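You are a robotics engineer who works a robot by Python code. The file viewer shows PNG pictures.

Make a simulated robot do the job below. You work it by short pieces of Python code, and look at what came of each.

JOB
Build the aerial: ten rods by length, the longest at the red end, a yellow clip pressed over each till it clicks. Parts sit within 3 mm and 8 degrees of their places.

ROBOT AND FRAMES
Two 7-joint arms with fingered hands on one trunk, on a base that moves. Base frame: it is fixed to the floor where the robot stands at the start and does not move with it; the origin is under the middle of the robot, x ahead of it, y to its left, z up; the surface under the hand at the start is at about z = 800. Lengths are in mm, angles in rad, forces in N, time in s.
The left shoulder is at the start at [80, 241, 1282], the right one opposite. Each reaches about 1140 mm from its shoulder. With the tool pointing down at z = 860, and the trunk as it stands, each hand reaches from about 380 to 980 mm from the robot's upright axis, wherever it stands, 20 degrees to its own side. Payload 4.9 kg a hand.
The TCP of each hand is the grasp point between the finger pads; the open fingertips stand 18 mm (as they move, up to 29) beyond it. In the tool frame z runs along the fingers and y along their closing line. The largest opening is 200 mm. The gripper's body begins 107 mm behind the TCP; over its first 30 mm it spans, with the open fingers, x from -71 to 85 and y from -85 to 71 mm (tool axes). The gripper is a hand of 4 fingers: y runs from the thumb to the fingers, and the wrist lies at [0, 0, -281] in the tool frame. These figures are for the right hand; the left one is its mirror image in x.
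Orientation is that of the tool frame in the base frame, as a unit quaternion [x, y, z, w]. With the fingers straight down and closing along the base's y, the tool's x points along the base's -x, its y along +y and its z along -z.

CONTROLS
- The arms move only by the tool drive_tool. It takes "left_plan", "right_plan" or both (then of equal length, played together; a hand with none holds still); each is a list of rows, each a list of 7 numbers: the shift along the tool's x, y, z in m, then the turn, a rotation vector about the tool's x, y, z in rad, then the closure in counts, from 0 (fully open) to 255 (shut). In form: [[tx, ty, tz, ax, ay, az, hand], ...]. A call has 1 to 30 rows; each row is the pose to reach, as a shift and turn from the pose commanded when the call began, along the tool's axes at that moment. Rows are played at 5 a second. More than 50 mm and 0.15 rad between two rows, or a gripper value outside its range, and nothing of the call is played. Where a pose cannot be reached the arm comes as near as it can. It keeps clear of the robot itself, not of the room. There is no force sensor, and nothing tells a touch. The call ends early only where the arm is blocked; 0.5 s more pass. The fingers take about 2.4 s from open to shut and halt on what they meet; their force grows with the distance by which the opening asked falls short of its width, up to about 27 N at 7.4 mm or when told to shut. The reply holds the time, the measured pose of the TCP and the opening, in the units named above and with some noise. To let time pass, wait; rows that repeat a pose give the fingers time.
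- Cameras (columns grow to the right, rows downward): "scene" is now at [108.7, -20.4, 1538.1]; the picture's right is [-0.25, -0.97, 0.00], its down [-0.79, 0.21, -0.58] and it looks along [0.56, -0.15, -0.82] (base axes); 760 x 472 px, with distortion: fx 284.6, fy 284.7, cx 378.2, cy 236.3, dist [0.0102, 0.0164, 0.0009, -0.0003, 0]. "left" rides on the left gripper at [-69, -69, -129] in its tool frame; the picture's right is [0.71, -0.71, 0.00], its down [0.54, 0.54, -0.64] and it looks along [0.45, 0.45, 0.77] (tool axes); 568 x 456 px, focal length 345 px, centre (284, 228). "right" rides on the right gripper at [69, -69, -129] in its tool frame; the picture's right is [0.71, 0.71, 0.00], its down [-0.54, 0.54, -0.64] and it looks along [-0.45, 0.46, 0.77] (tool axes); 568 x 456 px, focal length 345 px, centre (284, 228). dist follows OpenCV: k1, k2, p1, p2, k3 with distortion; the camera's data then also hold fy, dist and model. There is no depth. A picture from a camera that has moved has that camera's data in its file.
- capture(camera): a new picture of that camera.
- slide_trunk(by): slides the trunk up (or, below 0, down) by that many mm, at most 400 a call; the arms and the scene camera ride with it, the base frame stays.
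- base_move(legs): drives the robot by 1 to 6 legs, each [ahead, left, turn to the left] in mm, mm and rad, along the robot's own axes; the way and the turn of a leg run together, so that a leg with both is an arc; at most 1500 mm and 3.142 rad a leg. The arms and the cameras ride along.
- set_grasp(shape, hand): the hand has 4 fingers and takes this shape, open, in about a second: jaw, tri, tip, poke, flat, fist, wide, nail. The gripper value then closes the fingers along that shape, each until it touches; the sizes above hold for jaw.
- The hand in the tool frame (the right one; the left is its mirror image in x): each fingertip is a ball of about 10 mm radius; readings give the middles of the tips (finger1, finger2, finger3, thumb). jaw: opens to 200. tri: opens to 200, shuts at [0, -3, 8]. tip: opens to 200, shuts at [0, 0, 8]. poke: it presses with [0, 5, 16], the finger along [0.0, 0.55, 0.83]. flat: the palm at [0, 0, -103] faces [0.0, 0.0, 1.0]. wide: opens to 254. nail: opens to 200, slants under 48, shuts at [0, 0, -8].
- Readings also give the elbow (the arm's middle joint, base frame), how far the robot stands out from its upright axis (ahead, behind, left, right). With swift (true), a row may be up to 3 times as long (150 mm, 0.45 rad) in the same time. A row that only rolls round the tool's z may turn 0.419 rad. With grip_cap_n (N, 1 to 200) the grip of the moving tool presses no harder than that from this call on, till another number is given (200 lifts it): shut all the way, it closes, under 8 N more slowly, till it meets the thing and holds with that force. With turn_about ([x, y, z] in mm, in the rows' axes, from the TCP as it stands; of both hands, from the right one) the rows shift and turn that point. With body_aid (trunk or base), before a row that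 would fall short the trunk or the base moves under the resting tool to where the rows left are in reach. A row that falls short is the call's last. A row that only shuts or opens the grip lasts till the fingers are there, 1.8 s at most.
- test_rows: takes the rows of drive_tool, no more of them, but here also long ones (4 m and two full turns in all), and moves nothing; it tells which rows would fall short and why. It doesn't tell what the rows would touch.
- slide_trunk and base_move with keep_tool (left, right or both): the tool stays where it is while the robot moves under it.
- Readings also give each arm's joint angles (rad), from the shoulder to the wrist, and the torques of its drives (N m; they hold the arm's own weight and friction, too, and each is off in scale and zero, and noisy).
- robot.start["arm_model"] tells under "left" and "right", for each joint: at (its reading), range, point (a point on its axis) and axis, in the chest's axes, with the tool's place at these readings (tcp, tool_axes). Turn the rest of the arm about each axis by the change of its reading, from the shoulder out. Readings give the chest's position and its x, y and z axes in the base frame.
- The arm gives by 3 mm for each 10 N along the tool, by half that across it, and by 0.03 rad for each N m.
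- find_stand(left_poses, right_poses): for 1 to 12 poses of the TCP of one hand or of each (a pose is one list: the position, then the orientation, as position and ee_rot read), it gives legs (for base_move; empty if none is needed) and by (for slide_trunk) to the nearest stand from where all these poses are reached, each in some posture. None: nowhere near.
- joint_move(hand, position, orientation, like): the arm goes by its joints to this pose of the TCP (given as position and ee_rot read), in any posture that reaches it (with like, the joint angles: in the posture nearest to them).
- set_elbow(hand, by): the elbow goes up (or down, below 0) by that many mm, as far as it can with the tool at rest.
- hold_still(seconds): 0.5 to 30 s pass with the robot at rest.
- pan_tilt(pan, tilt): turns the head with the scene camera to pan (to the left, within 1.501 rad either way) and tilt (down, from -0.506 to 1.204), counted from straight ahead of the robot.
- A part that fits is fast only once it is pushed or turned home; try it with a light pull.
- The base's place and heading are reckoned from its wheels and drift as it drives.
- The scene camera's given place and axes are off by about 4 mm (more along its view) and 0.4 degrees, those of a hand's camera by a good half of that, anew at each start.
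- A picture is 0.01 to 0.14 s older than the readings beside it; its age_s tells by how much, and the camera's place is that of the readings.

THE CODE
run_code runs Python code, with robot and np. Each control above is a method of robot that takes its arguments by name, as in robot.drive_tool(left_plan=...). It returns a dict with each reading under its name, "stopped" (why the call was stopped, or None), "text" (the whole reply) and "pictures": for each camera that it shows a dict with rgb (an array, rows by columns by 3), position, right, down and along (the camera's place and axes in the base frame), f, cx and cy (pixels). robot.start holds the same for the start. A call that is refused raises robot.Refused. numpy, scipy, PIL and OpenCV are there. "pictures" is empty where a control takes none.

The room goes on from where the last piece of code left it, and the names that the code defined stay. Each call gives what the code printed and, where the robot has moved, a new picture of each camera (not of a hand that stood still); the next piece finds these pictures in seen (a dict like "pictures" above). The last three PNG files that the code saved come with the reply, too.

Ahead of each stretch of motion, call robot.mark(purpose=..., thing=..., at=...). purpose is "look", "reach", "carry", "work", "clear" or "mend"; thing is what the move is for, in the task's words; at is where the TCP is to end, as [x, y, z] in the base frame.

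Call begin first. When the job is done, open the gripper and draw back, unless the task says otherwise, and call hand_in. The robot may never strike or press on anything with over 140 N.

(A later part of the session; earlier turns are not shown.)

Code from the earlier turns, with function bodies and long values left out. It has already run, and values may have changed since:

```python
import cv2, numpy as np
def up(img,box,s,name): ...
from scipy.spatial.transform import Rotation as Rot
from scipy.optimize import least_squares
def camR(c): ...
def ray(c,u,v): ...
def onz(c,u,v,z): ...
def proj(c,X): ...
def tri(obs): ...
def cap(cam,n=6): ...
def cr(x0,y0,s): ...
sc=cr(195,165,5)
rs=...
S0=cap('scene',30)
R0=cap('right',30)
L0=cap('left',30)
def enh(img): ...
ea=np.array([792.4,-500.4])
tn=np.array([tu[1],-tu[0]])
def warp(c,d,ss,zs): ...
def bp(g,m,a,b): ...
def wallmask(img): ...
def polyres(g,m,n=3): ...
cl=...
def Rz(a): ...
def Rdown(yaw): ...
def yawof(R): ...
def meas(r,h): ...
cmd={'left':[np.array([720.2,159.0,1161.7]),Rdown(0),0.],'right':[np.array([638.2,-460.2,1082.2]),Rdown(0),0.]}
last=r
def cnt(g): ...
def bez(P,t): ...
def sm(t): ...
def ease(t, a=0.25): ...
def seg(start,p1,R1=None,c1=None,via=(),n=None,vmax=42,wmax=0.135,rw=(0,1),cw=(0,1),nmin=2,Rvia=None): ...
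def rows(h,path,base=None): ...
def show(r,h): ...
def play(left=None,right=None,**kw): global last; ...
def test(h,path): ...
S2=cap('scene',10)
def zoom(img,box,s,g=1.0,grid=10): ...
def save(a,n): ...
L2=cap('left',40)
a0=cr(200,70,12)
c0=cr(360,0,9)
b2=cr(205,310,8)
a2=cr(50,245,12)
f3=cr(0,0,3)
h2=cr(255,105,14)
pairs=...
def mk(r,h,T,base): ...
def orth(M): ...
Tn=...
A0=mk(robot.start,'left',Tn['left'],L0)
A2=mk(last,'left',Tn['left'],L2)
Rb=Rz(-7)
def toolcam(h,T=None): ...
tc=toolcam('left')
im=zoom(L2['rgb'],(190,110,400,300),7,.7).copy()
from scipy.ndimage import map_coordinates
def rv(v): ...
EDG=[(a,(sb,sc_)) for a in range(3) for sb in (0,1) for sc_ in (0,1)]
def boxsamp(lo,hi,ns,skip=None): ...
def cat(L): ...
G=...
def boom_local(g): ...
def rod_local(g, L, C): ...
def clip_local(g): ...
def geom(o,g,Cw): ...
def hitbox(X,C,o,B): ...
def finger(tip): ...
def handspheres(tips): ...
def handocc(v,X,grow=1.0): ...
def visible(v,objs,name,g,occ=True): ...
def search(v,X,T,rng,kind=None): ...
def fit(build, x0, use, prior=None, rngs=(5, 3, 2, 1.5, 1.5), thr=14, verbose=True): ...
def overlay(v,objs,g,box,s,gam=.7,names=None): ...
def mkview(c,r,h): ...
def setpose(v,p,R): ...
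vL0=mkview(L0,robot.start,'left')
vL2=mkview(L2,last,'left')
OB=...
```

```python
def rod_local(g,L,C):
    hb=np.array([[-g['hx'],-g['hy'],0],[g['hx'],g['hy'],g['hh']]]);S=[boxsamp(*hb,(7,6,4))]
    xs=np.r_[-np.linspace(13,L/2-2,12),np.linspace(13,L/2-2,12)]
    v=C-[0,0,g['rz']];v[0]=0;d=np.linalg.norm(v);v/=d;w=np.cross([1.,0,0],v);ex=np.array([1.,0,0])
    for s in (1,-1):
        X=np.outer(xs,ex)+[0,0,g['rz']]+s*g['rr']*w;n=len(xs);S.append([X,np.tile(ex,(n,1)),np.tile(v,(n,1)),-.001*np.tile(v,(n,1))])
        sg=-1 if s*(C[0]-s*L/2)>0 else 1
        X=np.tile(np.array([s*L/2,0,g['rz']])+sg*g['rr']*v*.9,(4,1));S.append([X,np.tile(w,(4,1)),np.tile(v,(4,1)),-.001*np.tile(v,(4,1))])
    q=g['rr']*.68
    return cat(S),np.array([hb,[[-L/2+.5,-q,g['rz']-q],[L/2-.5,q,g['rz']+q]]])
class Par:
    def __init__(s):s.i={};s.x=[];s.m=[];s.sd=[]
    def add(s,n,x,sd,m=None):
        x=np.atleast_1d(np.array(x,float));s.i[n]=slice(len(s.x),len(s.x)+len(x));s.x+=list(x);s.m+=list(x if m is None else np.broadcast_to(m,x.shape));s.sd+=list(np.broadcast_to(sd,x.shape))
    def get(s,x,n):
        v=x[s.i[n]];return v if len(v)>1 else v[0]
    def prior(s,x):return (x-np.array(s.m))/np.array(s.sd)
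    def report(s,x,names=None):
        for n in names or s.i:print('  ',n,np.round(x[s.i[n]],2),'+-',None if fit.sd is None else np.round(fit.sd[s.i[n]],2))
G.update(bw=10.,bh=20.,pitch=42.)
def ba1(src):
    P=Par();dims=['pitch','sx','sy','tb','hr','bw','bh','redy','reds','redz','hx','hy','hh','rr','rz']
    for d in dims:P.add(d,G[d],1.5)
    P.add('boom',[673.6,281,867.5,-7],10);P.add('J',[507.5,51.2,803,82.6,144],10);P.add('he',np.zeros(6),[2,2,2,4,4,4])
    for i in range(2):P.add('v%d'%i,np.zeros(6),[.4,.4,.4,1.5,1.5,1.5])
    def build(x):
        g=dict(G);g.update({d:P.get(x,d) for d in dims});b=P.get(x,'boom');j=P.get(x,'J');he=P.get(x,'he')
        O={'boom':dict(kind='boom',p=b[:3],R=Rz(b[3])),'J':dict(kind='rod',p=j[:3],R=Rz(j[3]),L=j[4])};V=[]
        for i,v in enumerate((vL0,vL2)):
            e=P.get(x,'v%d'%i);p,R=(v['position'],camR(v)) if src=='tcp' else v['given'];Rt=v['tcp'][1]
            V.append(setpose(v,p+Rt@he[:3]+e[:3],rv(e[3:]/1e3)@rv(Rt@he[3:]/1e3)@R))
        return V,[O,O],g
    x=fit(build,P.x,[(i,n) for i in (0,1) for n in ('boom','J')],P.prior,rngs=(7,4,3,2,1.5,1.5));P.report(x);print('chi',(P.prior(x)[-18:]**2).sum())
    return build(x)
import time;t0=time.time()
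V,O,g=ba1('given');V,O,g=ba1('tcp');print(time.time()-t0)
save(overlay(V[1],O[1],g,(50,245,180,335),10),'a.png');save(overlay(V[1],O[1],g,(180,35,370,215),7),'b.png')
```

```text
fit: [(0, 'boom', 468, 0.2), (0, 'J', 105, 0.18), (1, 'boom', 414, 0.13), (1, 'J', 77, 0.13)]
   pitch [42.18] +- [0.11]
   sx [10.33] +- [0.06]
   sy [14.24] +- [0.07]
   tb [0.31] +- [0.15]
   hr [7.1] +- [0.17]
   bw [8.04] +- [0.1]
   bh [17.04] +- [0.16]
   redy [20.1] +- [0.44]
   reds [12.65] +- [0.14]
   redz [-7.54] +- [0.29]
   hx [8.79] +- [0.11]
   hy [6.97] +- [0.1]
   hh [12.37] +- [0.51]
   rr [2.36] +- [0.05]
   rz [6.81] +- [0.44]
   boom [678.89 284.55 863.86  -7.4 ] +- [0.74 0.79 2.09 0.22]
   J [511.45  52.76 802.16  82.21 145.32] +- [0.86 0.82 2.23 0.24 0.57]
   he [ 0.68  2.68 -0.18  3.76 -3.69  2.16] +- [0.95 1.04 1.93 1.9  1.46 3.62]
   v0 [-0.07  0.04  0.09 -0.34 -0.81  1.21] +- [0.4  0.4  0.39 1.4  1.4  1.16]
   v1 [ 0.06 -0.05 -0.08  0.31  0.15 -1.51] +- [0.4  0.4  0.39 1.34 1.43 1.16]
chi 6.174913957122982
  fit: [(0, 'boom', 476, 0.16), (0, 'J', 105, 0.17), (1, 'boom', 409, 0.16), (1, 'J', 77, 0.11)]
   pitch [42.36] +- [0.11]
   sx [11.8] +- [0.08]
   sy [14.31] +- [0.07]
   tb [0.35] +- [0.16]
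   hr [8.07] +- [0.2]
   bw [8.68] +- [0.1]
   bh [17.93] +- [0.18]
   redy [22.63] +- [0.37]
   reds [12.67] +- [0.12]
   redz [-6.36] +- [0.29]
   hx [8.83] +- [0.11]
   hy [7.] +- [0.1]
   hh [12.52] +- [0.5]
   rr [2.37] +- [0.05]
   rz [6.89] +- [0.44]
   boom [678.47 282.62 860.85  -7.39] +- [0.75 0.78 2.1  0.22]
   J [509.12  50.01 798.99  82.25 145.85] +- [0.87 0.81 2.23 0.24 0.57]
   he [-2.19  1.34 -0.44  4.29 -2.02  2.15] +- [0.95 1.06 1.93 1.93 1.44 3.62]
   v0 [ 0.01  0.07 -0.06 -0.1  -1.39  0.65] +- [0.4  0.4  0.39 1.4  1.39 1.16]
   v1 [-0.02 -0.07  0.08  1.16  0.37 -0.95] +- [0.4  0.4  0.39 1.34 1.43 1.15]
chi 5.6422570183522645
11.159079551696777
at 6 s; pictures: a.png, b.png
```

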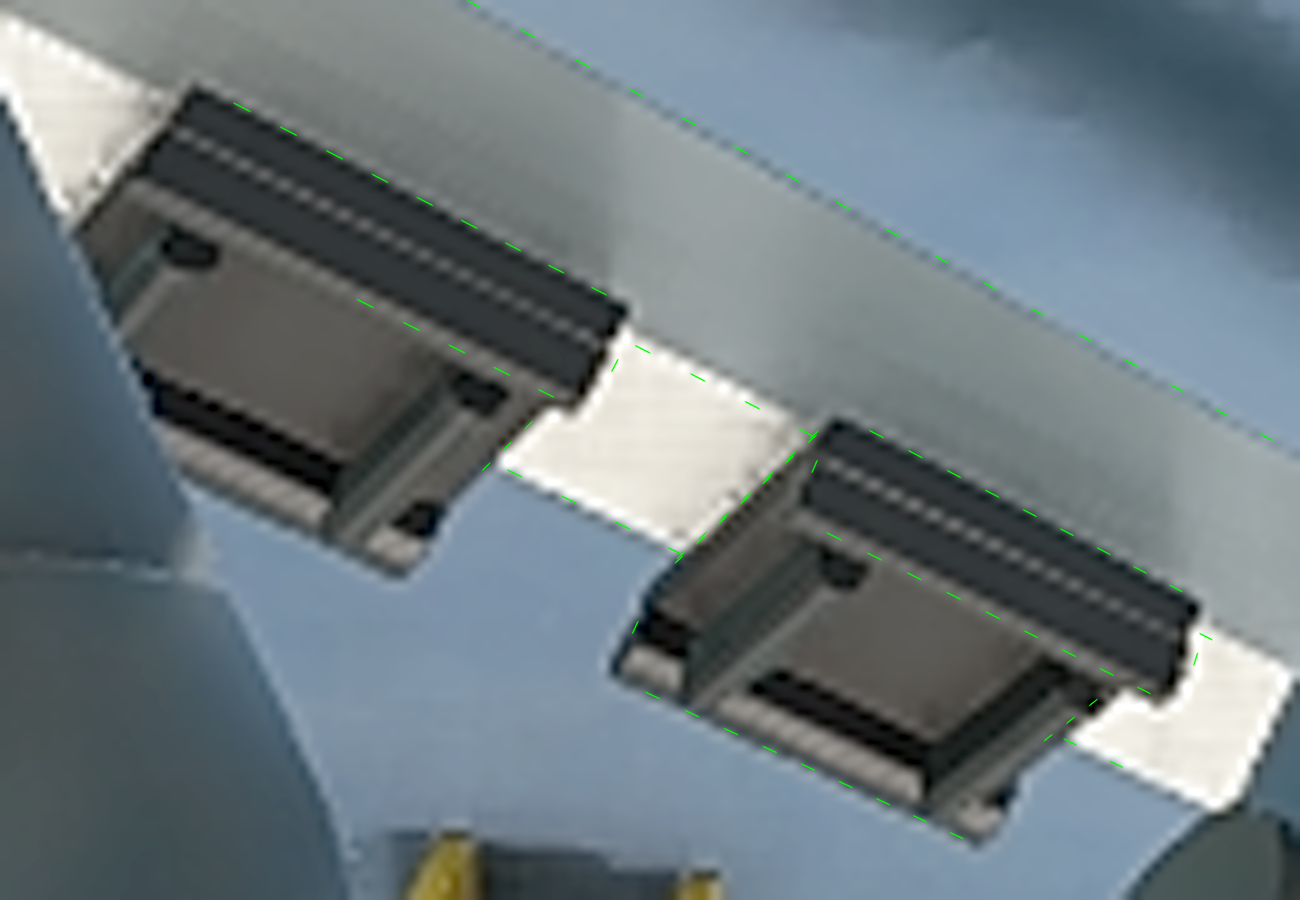

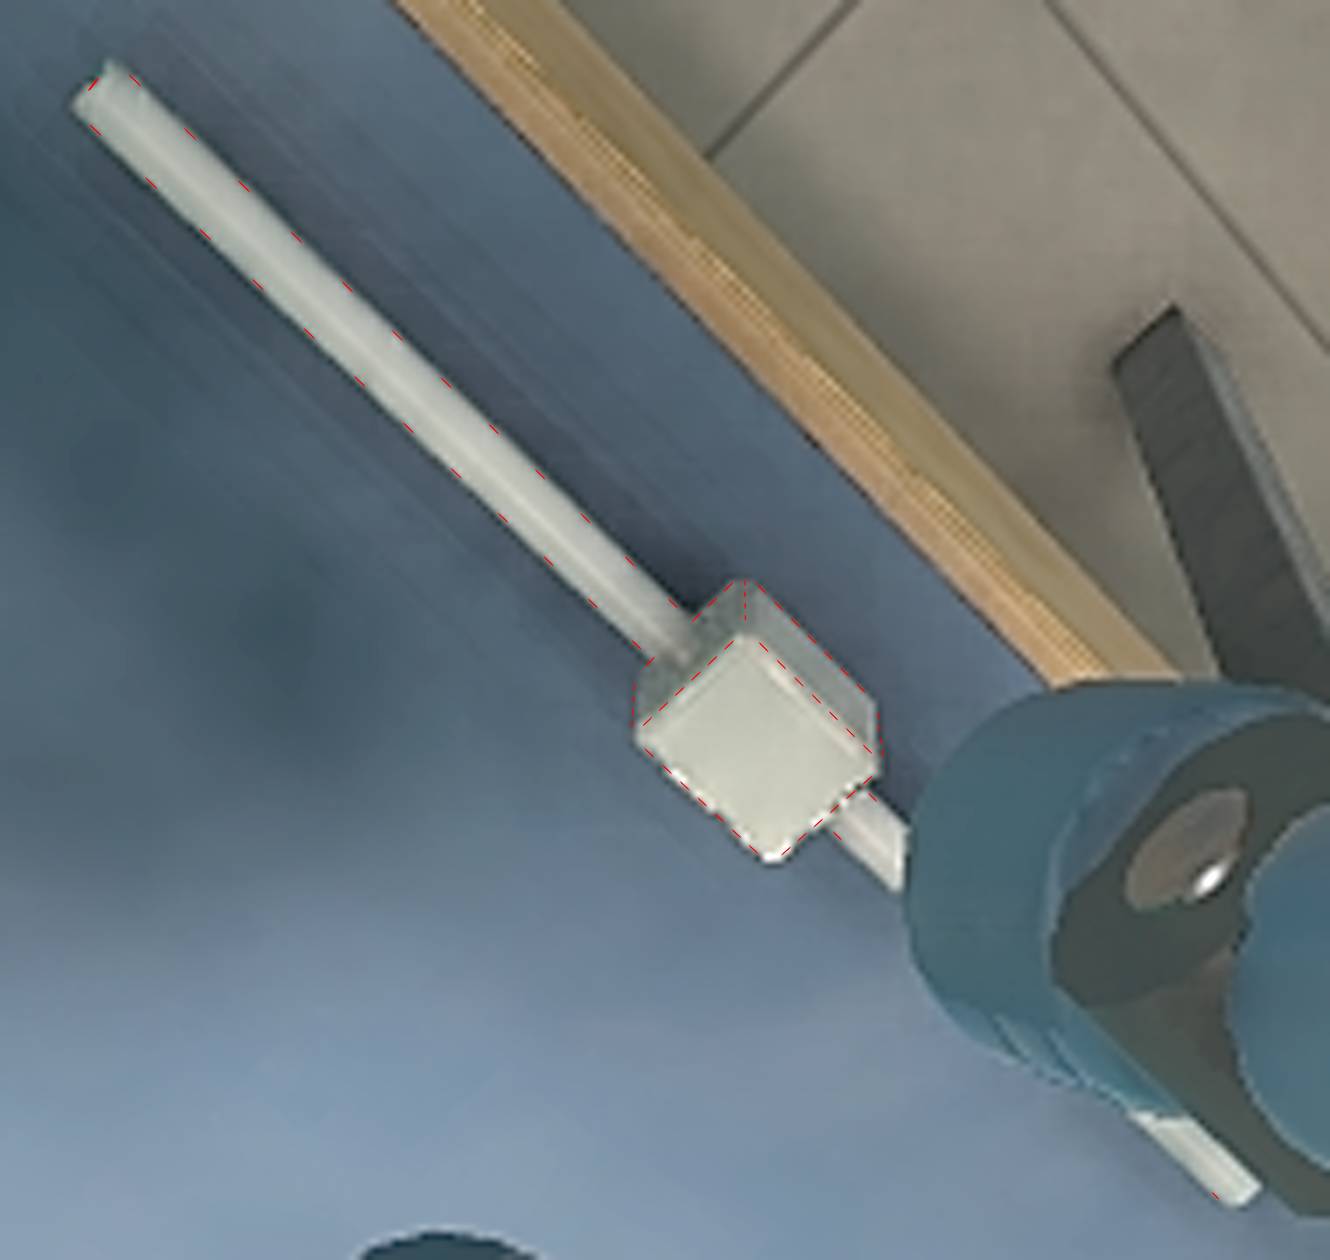

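```python
VIEWS=[vL0,vL2]
def look(h,n=16):
    c=cap(h,n);v=mkview(c,last,h);VIEWS.append(v);p,R=v['tcp']
    print('view',len(VIEWS)-1,'given cam in tool',R.T@(v['given'][0]-p)-Tn[h][0],'base',v['given'][0]-v['position'],'rot',Rot.from_matrix(v['given'][1]@camR(v).T).as_rotvec()*1e3)
    return v
robot.mark(purpose='reach',thing='rod (145 mm)',at=[510,49.5,823])
r=play(left=seg(cmd['left'],[510,49.3,823],Rdown(-97.8),cnt(28),vmax=16,cw=(0,.6)))
v=look('left')
save(overlay(v,O[1],g,(150,20,420,300),4),'a.png')
```

```text
left t 7.2 stop None pos [509.   50.7 823.9] res [-1.   1.4  0.9] rot res(mrad) [ 5.84  2.44 -1.14] gap 28.8 cnt 219.3
  tips [[-139.9, -0.1, -9.0], [0.1, 24.1, 8.3], [144.5, -0.3, -12.4], [0.1, -24.2, 7.1]] q [0.618, 1.326, -1.847, 2.108, 1.216, -1.473, 1.405] tau [2.51, 25.42, 14.41, 2.98, 0.33, 0.32, 0.26] chest [5.4, -2.2, 1281.5]
view 2 given cam in tool [ 2.41  0.85 -1.35] base [1.18 2.26 1.36] rot [ 1.42 -2.65 -0.64]
at 7 s; pictures: scene, left, a.png
```

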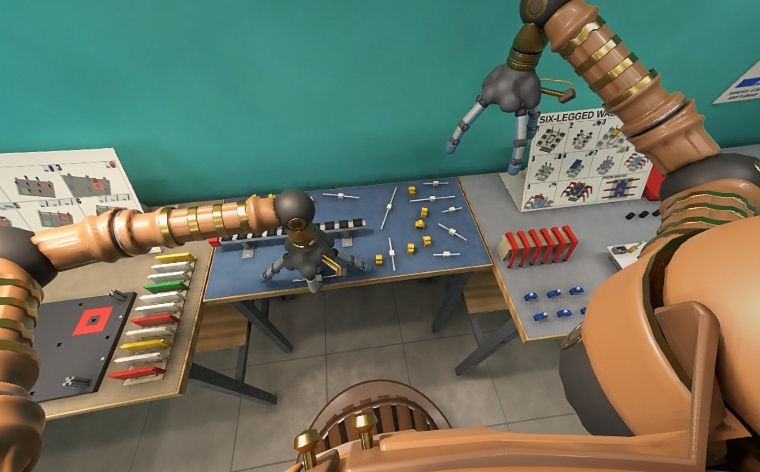

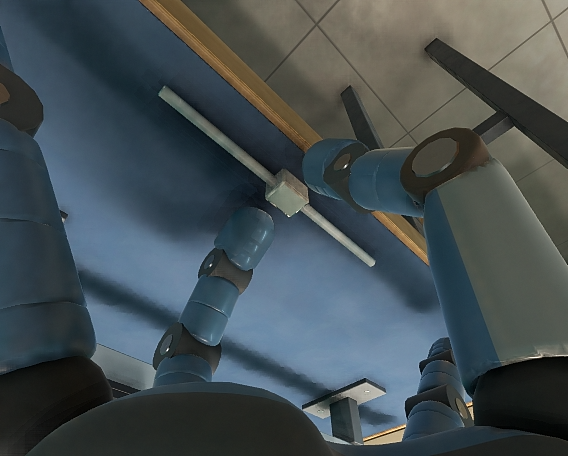

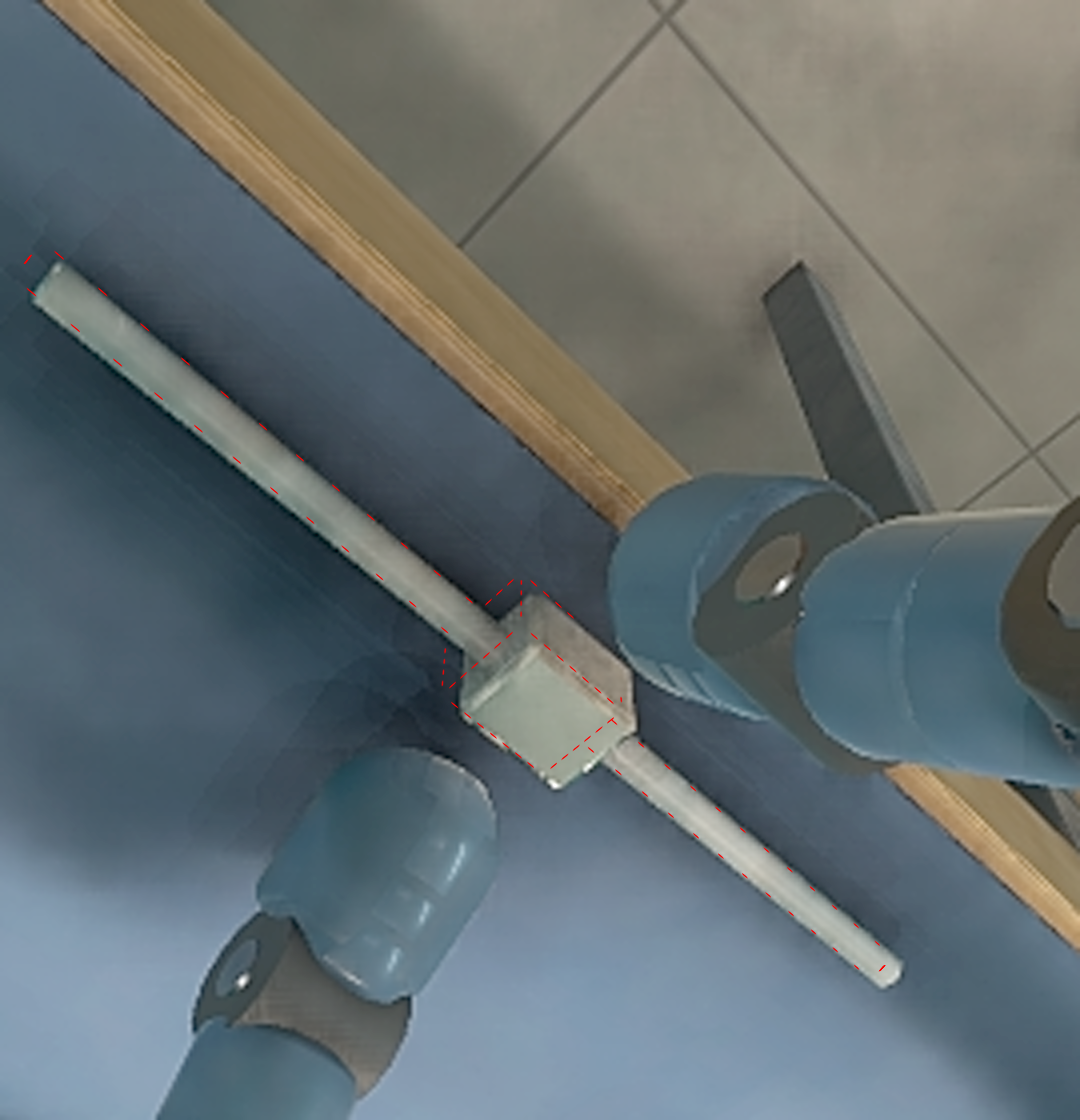

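```python
G.update({k:g[k] for k in ['pitch','sx','sy','tb','hr','bw','bh','redy','reds','redz','hx','hy','hh','rr','rz']})
HE={'left':np.array([-2.2,1.3,-.4,4.3,-2,2.]),'right':np.zeros(6)}
def ba2(src,vs,sdp=.4):
    P=Par();dims=['pitch','sx','sy','bw','bh','redy','reds','redz','hx','hy','hh','rr','rz']
    for d in dims:P.add(d,G[d],1.5)
    P.add('boom',[678.5,282.6,861,-7.4] if src=='tcp' else [678.9,284.5,863.9,-7.4],10);P.add('J',[509.1,50,799,82.2,145.6] if src=='tcp' else [511.4,52.7,802,82.2,145.3],10);P.add('he',HE['left'] if src=='tcp' else [.7,2.7,0,3.8,-3.7,2],[2,2,2,4,4,4],0)
    for i in range(len(vs)):P.add('v%d'%i,np.zeros(6),[sdp]*3+[1.5]*3)
    def build(x):
        g=dict(G);g.update({d:P.get(x,d) for d in dims});b=P.get(x,'boom');j=P.get(x,'J');he=P.get(x,'he')
        O={'boom':dict(kind='boom',p=b[:3],R=Rz(b[3])),'J':dict(kind='rod',p=j[:3],R=Rz(j[3]),L=j[4])};V=[]
        for i,v in enumerate(vs):
            e=P.get(x,'v%d'%i);p,R=(v['position'],camR(v)) if src=='tcp' else v['given'];Rt=v['tcp'][1]
            V.append(setpose(v,p+Rt@he[:3]+e[:3],rv(e[3:]/1e3)@rv(Rt@he[3:]/1e3)@R))
        return V,[O]*len(vs),g
    x=fit(build,P.x,[(i,n) for i in range(len(vs)) for n in ('boom','J')],P.prior,rngs=(7,4,3,2,1.5,1.5));P.report(x,['pitch','hh','rz','boom','J','he']+['v%d'%i for i in range(len(vs))]);print('chi',(P.prior(x)[-6*len(vs)-6:]**2).sum())
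    V,O,g=build(x);w=V[-1];print('hub in nominal tool',Tn['left'][1]@(camR(w).T@(O[0]['J']['p']-w['position']))+Tn['left'][0])
    return V,O,g
V,O,g=ba2('given',VIEWS);V,O,g=ba2('tcp',VIEWS)
save(overlay(V[2],O[2],g,(200,130,360,280),7),'a.png')
```

```text
fit: [(0, 'boom', 479, 0.15), (0, 'J', 104, 0.18), (1, 'boom', 411, 0.18), (1, 'J', 75, 0.13), (2, 'boom', 3, 0.07), (2, 'J', 96, 0.16)]
   pitch [42.09] +- [0.09]
   hh [13.01] +- [0.34]
   rz [6.79] +- [0.28]
   boom [680.19 284.25 864.55  -7.42] +- [0.67 0.71 2.01 0.22]
   J [511.9   53.1  802.28  82.33 144.73] +- [0.8  0.73 2.07 0.22 0.5 ]
   he [ 0.45  2.87  0.06  4.17 -3.38  2.26] +- [0.88 1.   1.92 1.85 1.31 3.62]
   v0 [-0.06  0.04  0.03  0.   -0.97  0.89] +- [0.4  0.4  0.39 1.37 1.37 1.09]
   v1 [ 0.48  0.5   0.11  1.04 -0.53 -0.56] +- [0.31 0.32 0.32 1.22 1.25 1.03]
   v2 [-0.42 -0.54 -0.14 -0.46  1.07 -0.64] +- [0.31 0.32 0.34 1.33 1.32 1.25]
chi 12.698937446304853
hub in nominal tool [ 0.96 -0.6  22.44]
  fit: [(0, 'boom', 476, 0.16), (0, 'J', 104, 0.19), (1, 'boom', 407, 0.17), (1, 'J', 76, 0.12), (2, 'boom', 3, 0.03), (2, 'J', 96, 0.16)]
   pitch [42.25] +- [0.09]
   hh [12.79] +- [0.35]
   rz [6.76] +- [0.29]
   boom [678.12 282.08 861.45  -7.38] +- [0.68 0.72 2.01 0.22]
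   J [509.24  50.   799.9   82.37 145.41] +- [0.8  0.74 2.08 0.22 0.5 ]
   he [-1.91  1.38  0.07  4.07 -1.38  1.99] +- [0.89 1.01 1.92 1.89 1.32 3.61]
   v0 [ 0.01  0.06 -0.1  -0.45 -1.35  0.69] +- [0.4  0.4  0.39 1.37 1.37 1.09]
   v1 [ 0.17 -0.19  0.44  0.73 -0.59 -0.66] +- [0.31 0.32 0.32 1.22 1.25 1.03]
   v2 [-0.19  0.13 -0.34  0.43  0.57 -0.31] +- [0.31 0.32 0.34 1.32 1.32 1.25]
chi 7.476088446659263
hub in nominal tool [ 1.34 -0.22 23.19]
at 7 s; pictures: a.png
```

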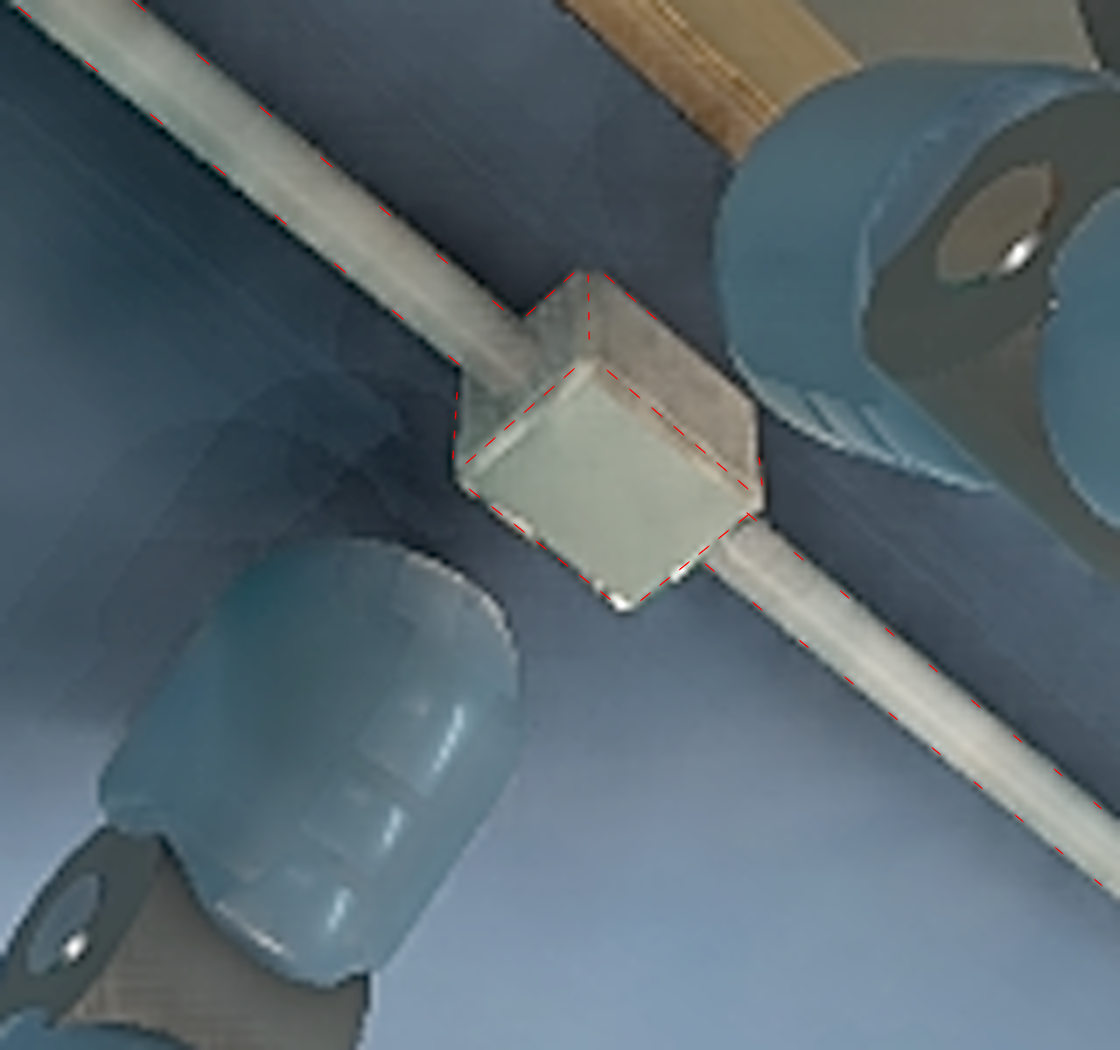

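```python
G.update({k:g[k] for k in ['pitch','sx','sy','bw','bh','redy','reds','redz','hx','hy','hh','rr','rz']})
HE['left']=np.array([-1.9,1.4,0,4.1,-1.4,2.])
robot.mark(purpose='reach',thing='rod (145 mm)',at=[509.3,50,818.5])
p=seg(cmd['left'],cmd['left'][0]+[.2,-.6,-5.5],n=2)
p+=[[p[-1][0],p[-1][1],255]]
r=play(left=p,grip_cap_n=10)
v=look('left')
def fixv(v):
    he=HE[v['hand']];Rt=v['tcp'][1];return setpose(v,v['position']+Rt@he[:3],rv(Rt@he[3:]/1e3)@camR(v))
save(overlay(fixv(v),O[2],g,(150,70,400,300),5),'a.png')
```

```text
left t 8.7 stop None pos [509.1  49.9 820.1] res [-1.1  1.2  2.6] rot res(mrad) [ 5.45 -3.21 -1.14] gap 17.4 cnt 255
  tips [[-139.9, 0.5, -7.8], [0.4, 14.9, 9.0], [144.5, -0.3, -12.4], [0.5, -22.3, 8.2]] q [0.618, 1.321, -1.852, 2.105, 1.206, -1.468, 1.405] tau [1.96, 23.73, 13.01, 2.92, 0.77, 0.23, 0.3] chest [5.4, -2.3, 1281.5]
view 3 given cam in tool [ 1.48  2.1  -2.73] base [2.28 1.17 2.75] rot [ 1.69 -1.11  0.85]
at 9 s; pictures: scene, left, a.png
```

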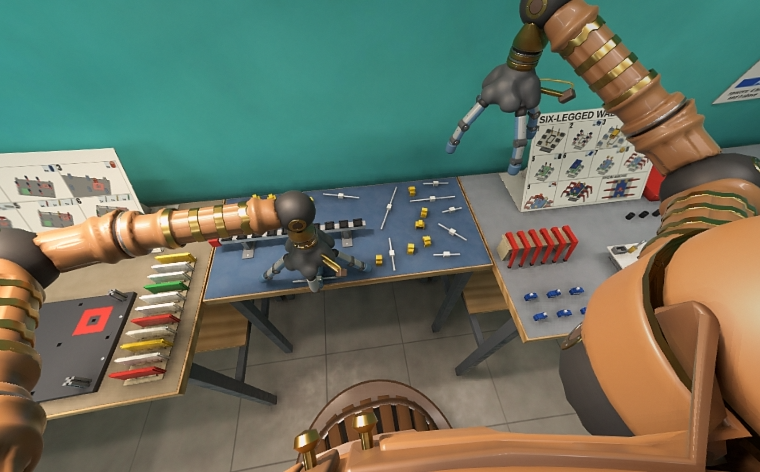

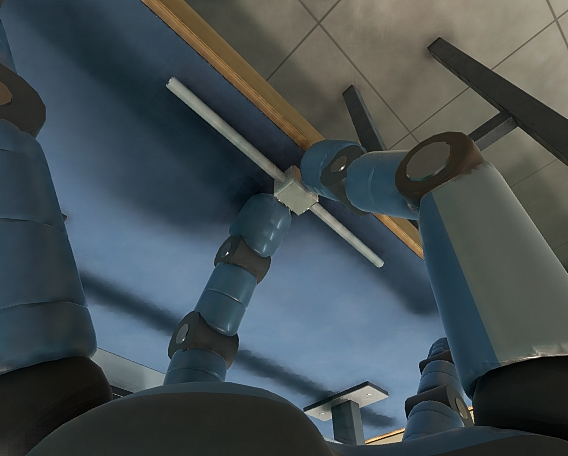

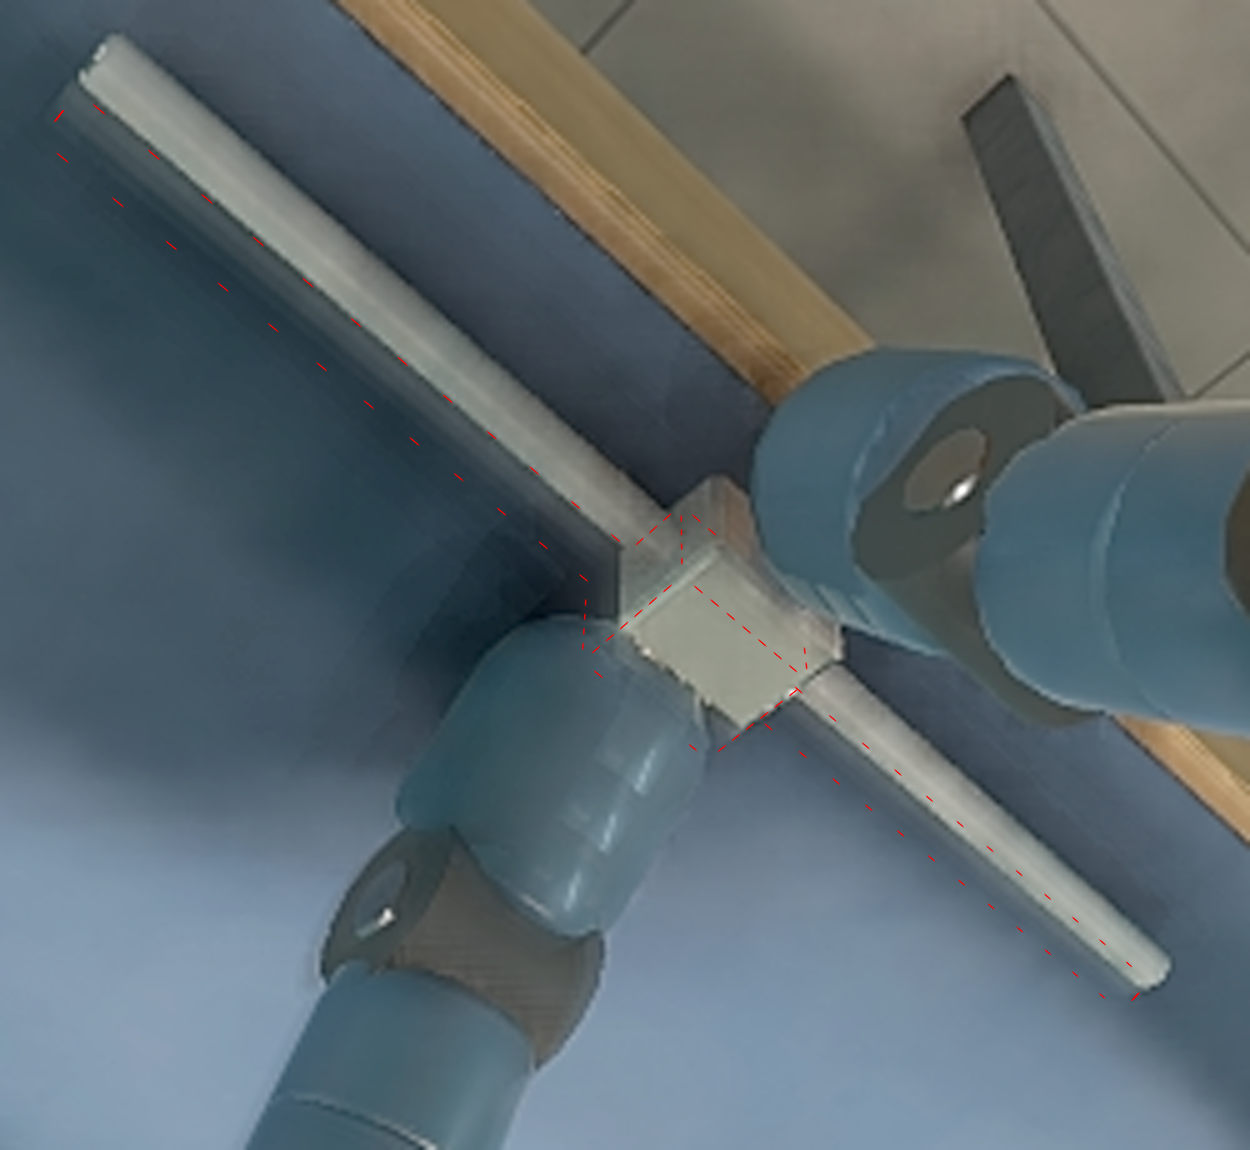

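```python
v=look('left')
print(robot.test_rows(left_plan=[[0,0,0,0,0,0,255]])['text'])
def fitheld(v,o,g,free=(1,1,1,1,1,1),sd=(3,3,3,60,60,60),rngs=(8,5,3,2,1.5),others={},extra=None):
    free=np.array(free,bool)
    def mkobj(x):
        e=np.zeros(6);e[free]=x;q=dict(o);q['p']=o['p']+o['R']@e[:3];q['R']=o['R']@rv(e[3:]/1e3);return q
    def pr(x):
        e=x/np.array(sd)[free]
        return e if extra is None else np.r_[e,extra(mkobj(x))]
    x=fit(lambda x:([v],[dict(others,o=mkobj(x))],g),np.zeros(free.sum()),[(0,'o')],pr,rngs=rngs)
    return mkobj(x)
def intool(v,o):
    p,R=v['tcp'];return R.T@(o['p']-p),R.T@o['R']
w=fixv(v);o=dict(O[2]['J']);o['p']=o['p']+[-4,.5,0]
o=fitheld(w,o,G);print(o['p'],Rot.from_matrix(o['R']).as_euler('ZYX',degrees=True),intool(v,o)[0],fit.sd)
save(overlay(w,{'J':o},G,(220,130,380,280),7),'a.png')
```

```text
view 4 given cam in tool [ 1.43  2.14 -2.76] base [2.31 1.11 2.77] rot [ 1.66 -1.19  0.86]
every row is in reach
left fingertips at the last pose, as now bent (base frame): [[491.0, -89.0, 826.0], [521.0, 48.0, 809.0], [529.0, 194.0, 830.0], [487.0, 53.0, 810.0]]
  fit: [(0, 'o', 82, 0.12)]
[504.02  50.09 800.83] [81.31  0.5  -2.74] [-0.62 -5.1  19.26] [ 0.09  0.23  0.24 31.1   3.7   1.67]
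at 9 s; pictures: scene, a.png
```

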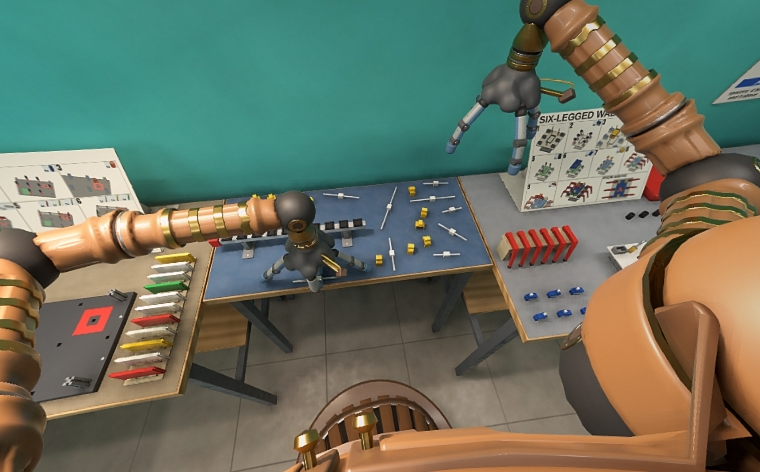

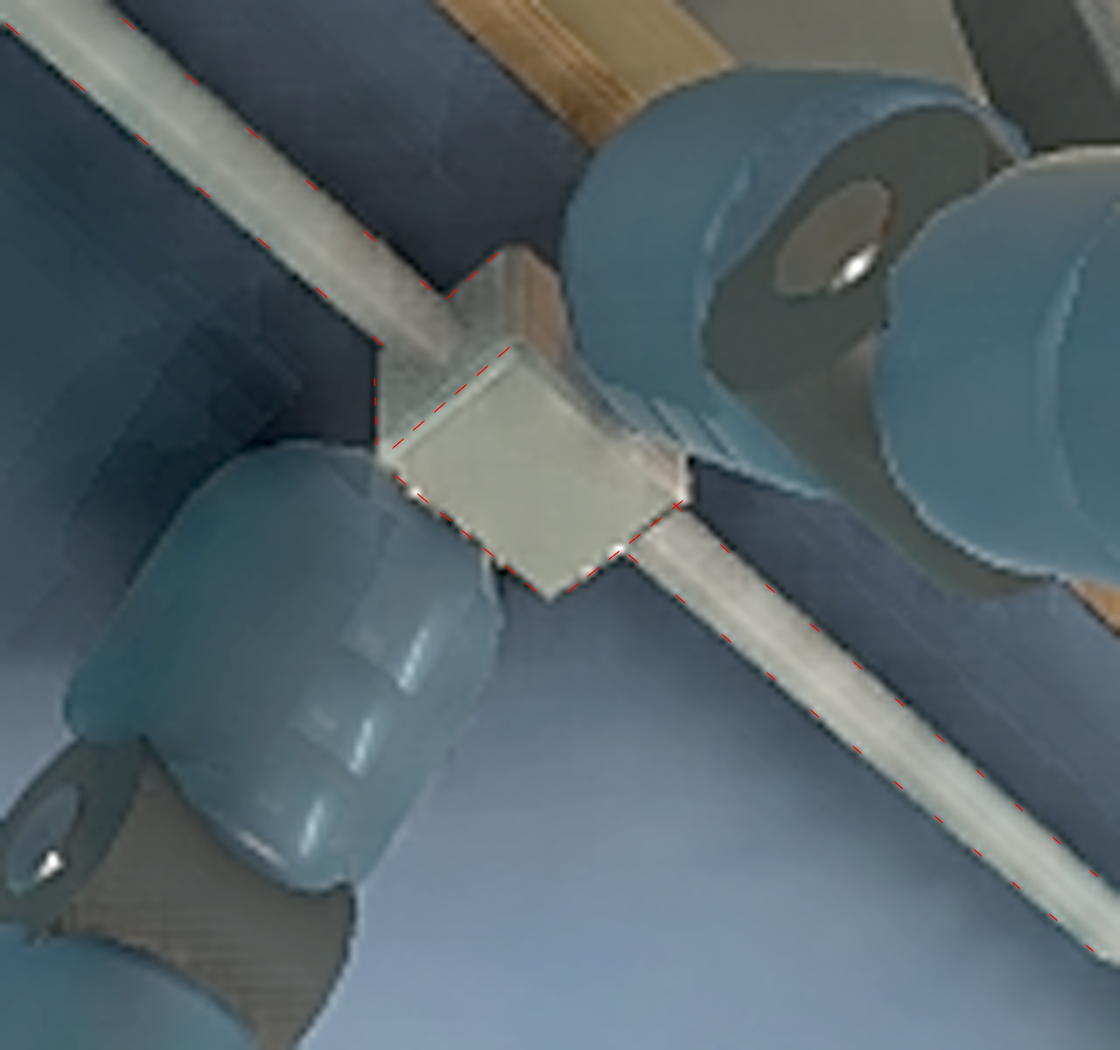

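```python
ZT=801.
RL=dict(C=197,A=179,E=160,J=145.3,B=130,I=116,G=103,D=92,H=80,F=70);ORDER='CAEJBIGDHF'
W={'boom':dict(O[0]['boom'])}
for k in rs:
    E=[onz(S0,*sc(*p),812) for p in rs[k]];d=E[1]-E[0];m=(E[0]+E[1])/2
    W[k]=dict(kind='rod',p=np.array([m[0]-2.5,m[1],ZT]),R=Rz(np.degrees(np.arctan2(d[1],d[0]))),L=RL[k])
for k,p in cl.items():
    X=onz(S0,*sc(*p),832);W[k]=dict(kind='clip',p=np.array([X[0]-2,X[1],ZT]),R=Rz(0))
W['J']=o;WALL=9.
def saddle(k):
    b=W['boom'];return b['p']+b['R']@[0,-(k-1)*G['pitch'],0]
def tipsfor(h,shape,c):
    r=10+100*(1-c/255);s=-1 if h=='left' else 1
    if shape=='jaw':return [[s*r,0,8],[0,r,8],[-s*r,0,8],[0,-r,8]]
    return [[s*146,0,-11],[0,r,8],[-s*146,0,-11],[0,-r,8]]
def bodyspheres(h,shape,c,cmax=237):
    S=[];s=-1 if h=='left' else 1
    for t in tipsfor(h,shape,min(c,cmax)):
        J=finger(t)
        for i in range(3):
            for f in np.linspace(0,1,[9,7,6][i]):S.append([*(J[i]+(J[i+1]-J[i])*f),11.5 if i<2 else 11.5-1.5*f])
    for a in np.radians(np.arange(0,360,22.5)):
        for z,rr_ in ((-122,52),(-145,50)):S.append([rr_*np.cos(a),rr_*np.sin(a),z,20])
    S+=[[s*72,-72,-133,20],[0,0,-200,42],[0,0,-240,42],[0,0,-281,52]]
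    return np.array(S)
def boxdist(X,o,B):
    Xl=(X-o['p'])@o['R'];d=np.maximum(B[None,:,0]-Xl[:,None],Xl[:,None]-B[None,:,1])
    return (np.linalg.norm(np.maximum(d,0),axis=2)+np.minimum(d.max(2),0)).min(1)
def boxes(n):
    B=geom(W[n],G,np.array([0,0,2000.]))[1]
    if n=='boom':B=np.vstack([B,[[[-40,-9*G['pitch']+26,-62],[40,-9*G['pitch']+58,-56]],[[-40,-58,-62],[40,-26,-56]],[[-10,-9*G['pitch']+32,-62],[10,-9*G['pitch']+52,-15]],[[-10,-52,-62],[10,-32,-15]]]])
    return B
def clear(h,shape,path,held=None,skip=(),lim=15,cmax=237):
    BX={n:boxes(n) for n in W if n not in skip and n!=(held[0] if held else None)};best={}
    full=[cmd[h]]+list(path)
    for i in range(len(path)):
        for f in (.5,1.):
            p=full[i][0]*(1-f)+full[i+1][0]*f;R=orth(full[i][1]*(1-f)+full[i+1][1]*f);S=bodyspheres(h,shape,full[i][2]*(1-f)+full[i+1][2]*f,cmax)
            if held:
                n,hp,hR=held
                if W[n]['kind']=='rod':Q=[[*(hp+hR@[x,0,G['rz']]),3 if abs(x)>6 else 6.5] for x in np.linspace(-W[n]['L']/2,W[n]['L']/2,31)]
                else:Q=[[*(hp+hR@[x,y,z]),2] for x in(-6,6) for y in(-13,13) for z in (2,14)]
                S=np.vstack([S,Q])
            X=S[:,:3]@R.T+p
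            D={'wall':WALL-(X[:,:2]-ea)@tn,'table':X[:,2]-ZT}
            D.update({n:boxdist(X,W[n],B) for n,B in BX.items()})
            for n,d in D.items():
                d=d-S[:,3];j=d.argmin()
                if d[j]<best.get(n,(lim,))[0]:best[n]=(round(float(d[j]),1),i,tuple(int(z) for z in S[j,:3]))
    print(h,'rows',len(path),'clearance',best)
held=('J',*intool(v,o))
tgt=saddle(4)+[0,0,40]
p0=cmd['left'][0]
path=seg(cmd['left'],tgt,Rdown(-187.4),via=[p0+[0,0,110],p0+[10,10,140],tgt+[-20,-10,50]],rw=(.2,.97),vmax=30)
clear('left','tip',path,held);test('left',path)
```

```text
left rows 19 clearance {'table': (-1.5, 0, (4, -5, 12)), 'boom': (13.4, 18, (-5, -5, 12))}
19 every row is in reach
left fingertips at the last pose, as now bent (base frame): [[522.0, 176.0, 910.0], [660.0, 147.0, 893.0], [805.0, 139.0, 914.0], [664.0, 180.0, 894.0]]
at 9 s; pictures: scene
```

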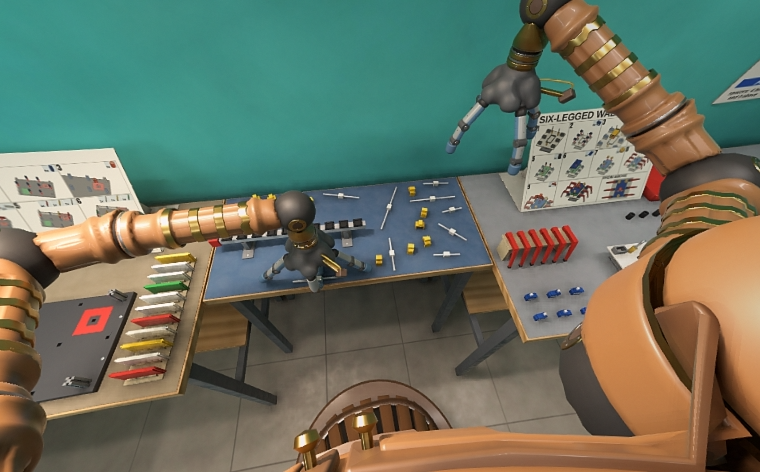

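```python
robot.mark(purpose='carry',thing='rod (145 mm)',at=list(map(float,tgt)))
r=play(left=path)
v=look('left',24);w=fixv(v)
p,R=v['tcp'];o=dict(W['J'],p=p+R@held[1],R=R@held[2])
save(overlay(w,{'J':o,'boom':W['boom']},G,(0,0,568,456),3),'a.png')
```

```text
left t 13.2 stop None pos [661.7 157.2 901.5] res [-0.14  0.83  0.05] rot res(mrad) [-2.25 -3.86  1.07] gap 11.5 cnt 255.0
  tips [[-117.1, -0.2, 5.6], [0.3, 8.8, 6.6], [115.8, 0.2, 5.9], [-0.2, -19.9, 8.1]] q [0.73, 1.506, -1.728, 1.834, 1.463, -1.431, -0.581] tau [2.25, 30.9, 16.52, -0.51, 0.19, 0.18, 0.34] chest [5.0, -1.3, 1279.2]
view 5 given cam in tool [ 0.96 -1.29 -0.7 ] base [1.12 1.16 0.71] rot [0.71 1.24 0.5 ]
at 13 s; pictures: scene, left, a.png
```

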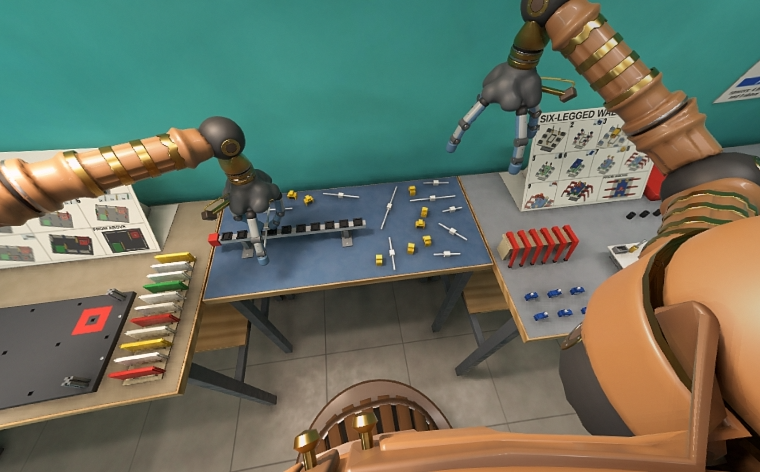

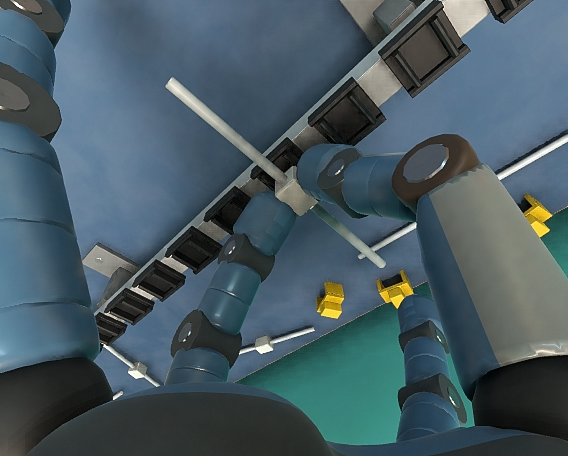

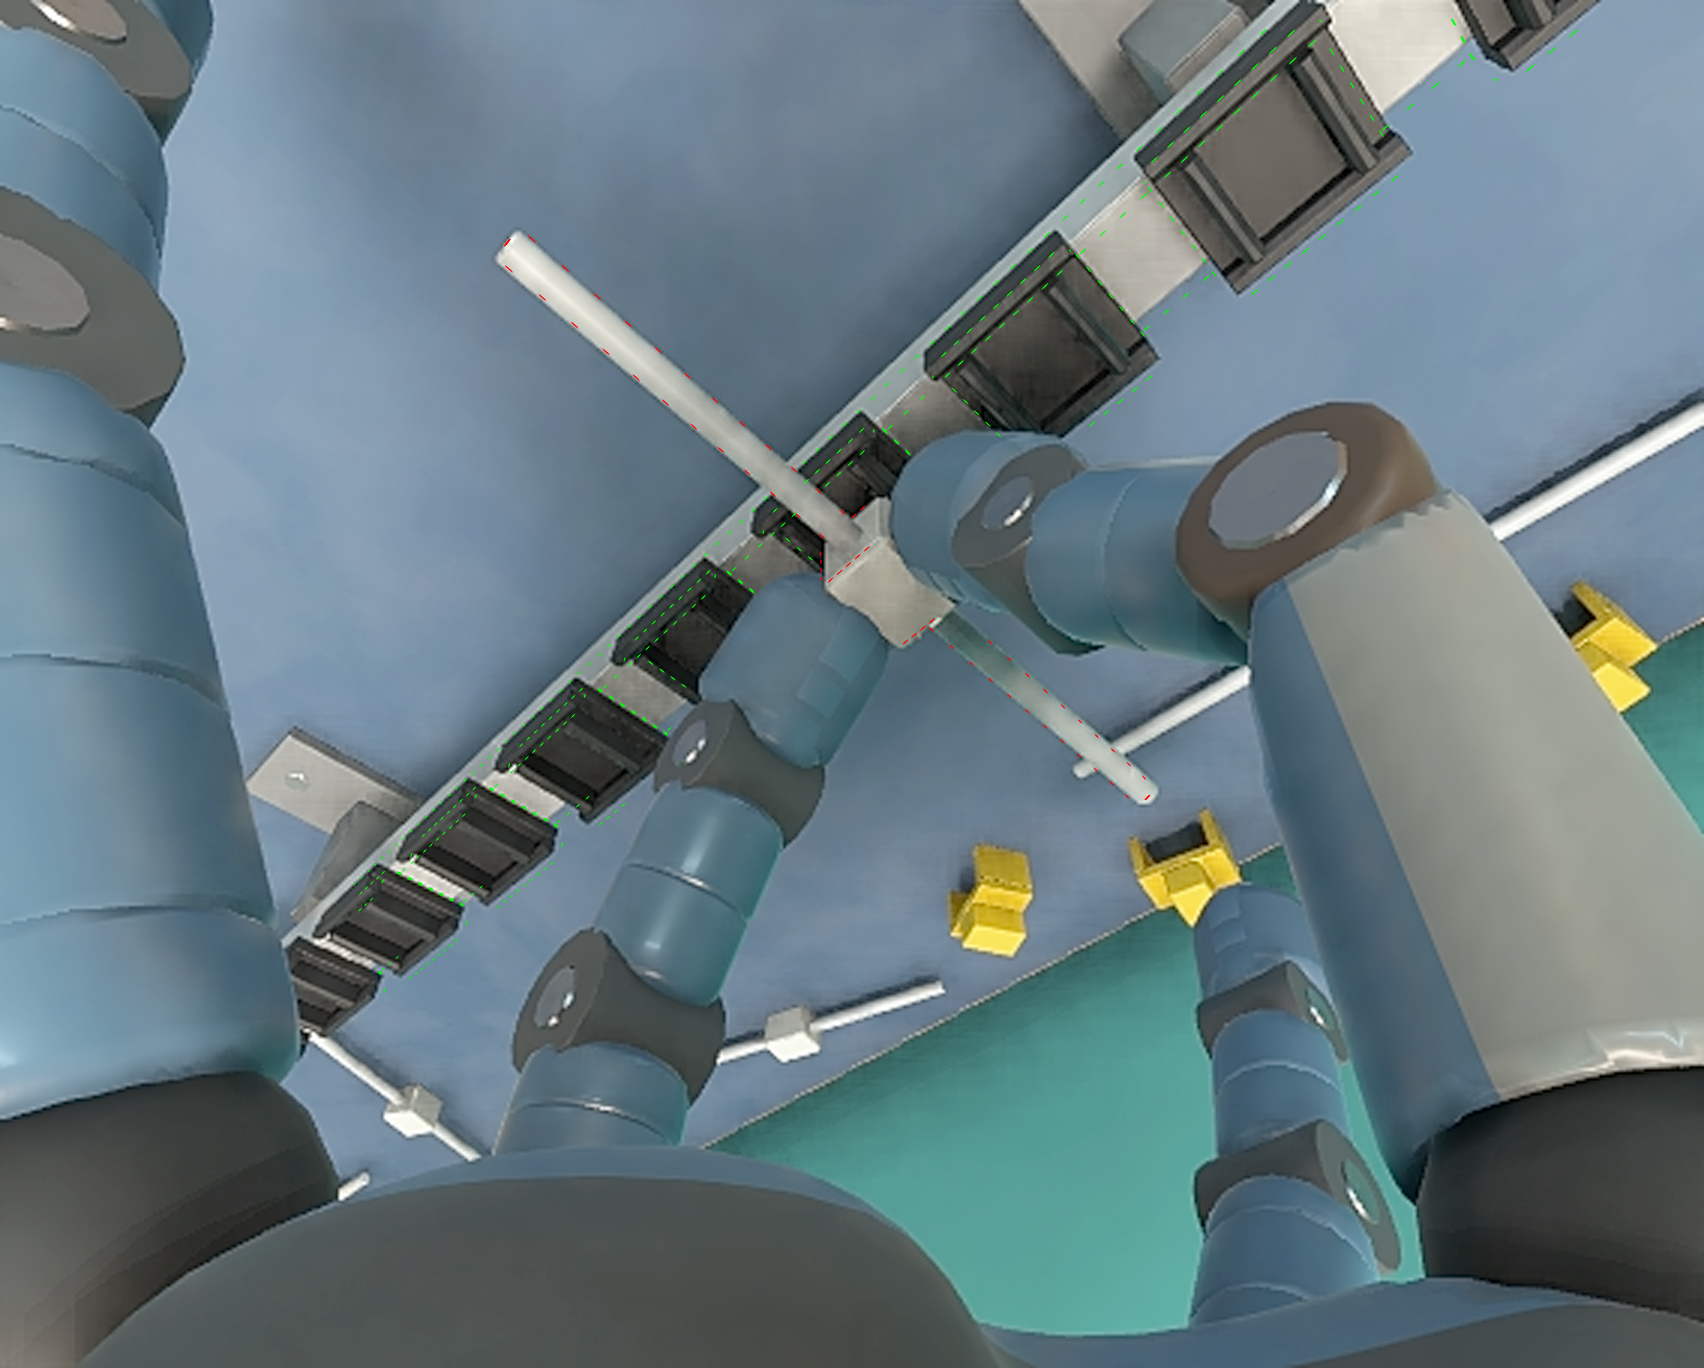

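```python
vP=mkview(cap('left',40),last,'left');VIEWS[-1]=vP;w=fixv(vP)
save(zoom(w['rgb'],(365,0,485,105),13,.5),'a.png')
save(zoom(w['rgb'],(85,220,235,350),10,.5),'b.png')
save(zoom(w['rgb'],(305,260,425,325),12,.9),'c.png')
```

```text
at 13 s; pictures: a.png, b.png, c.png
```

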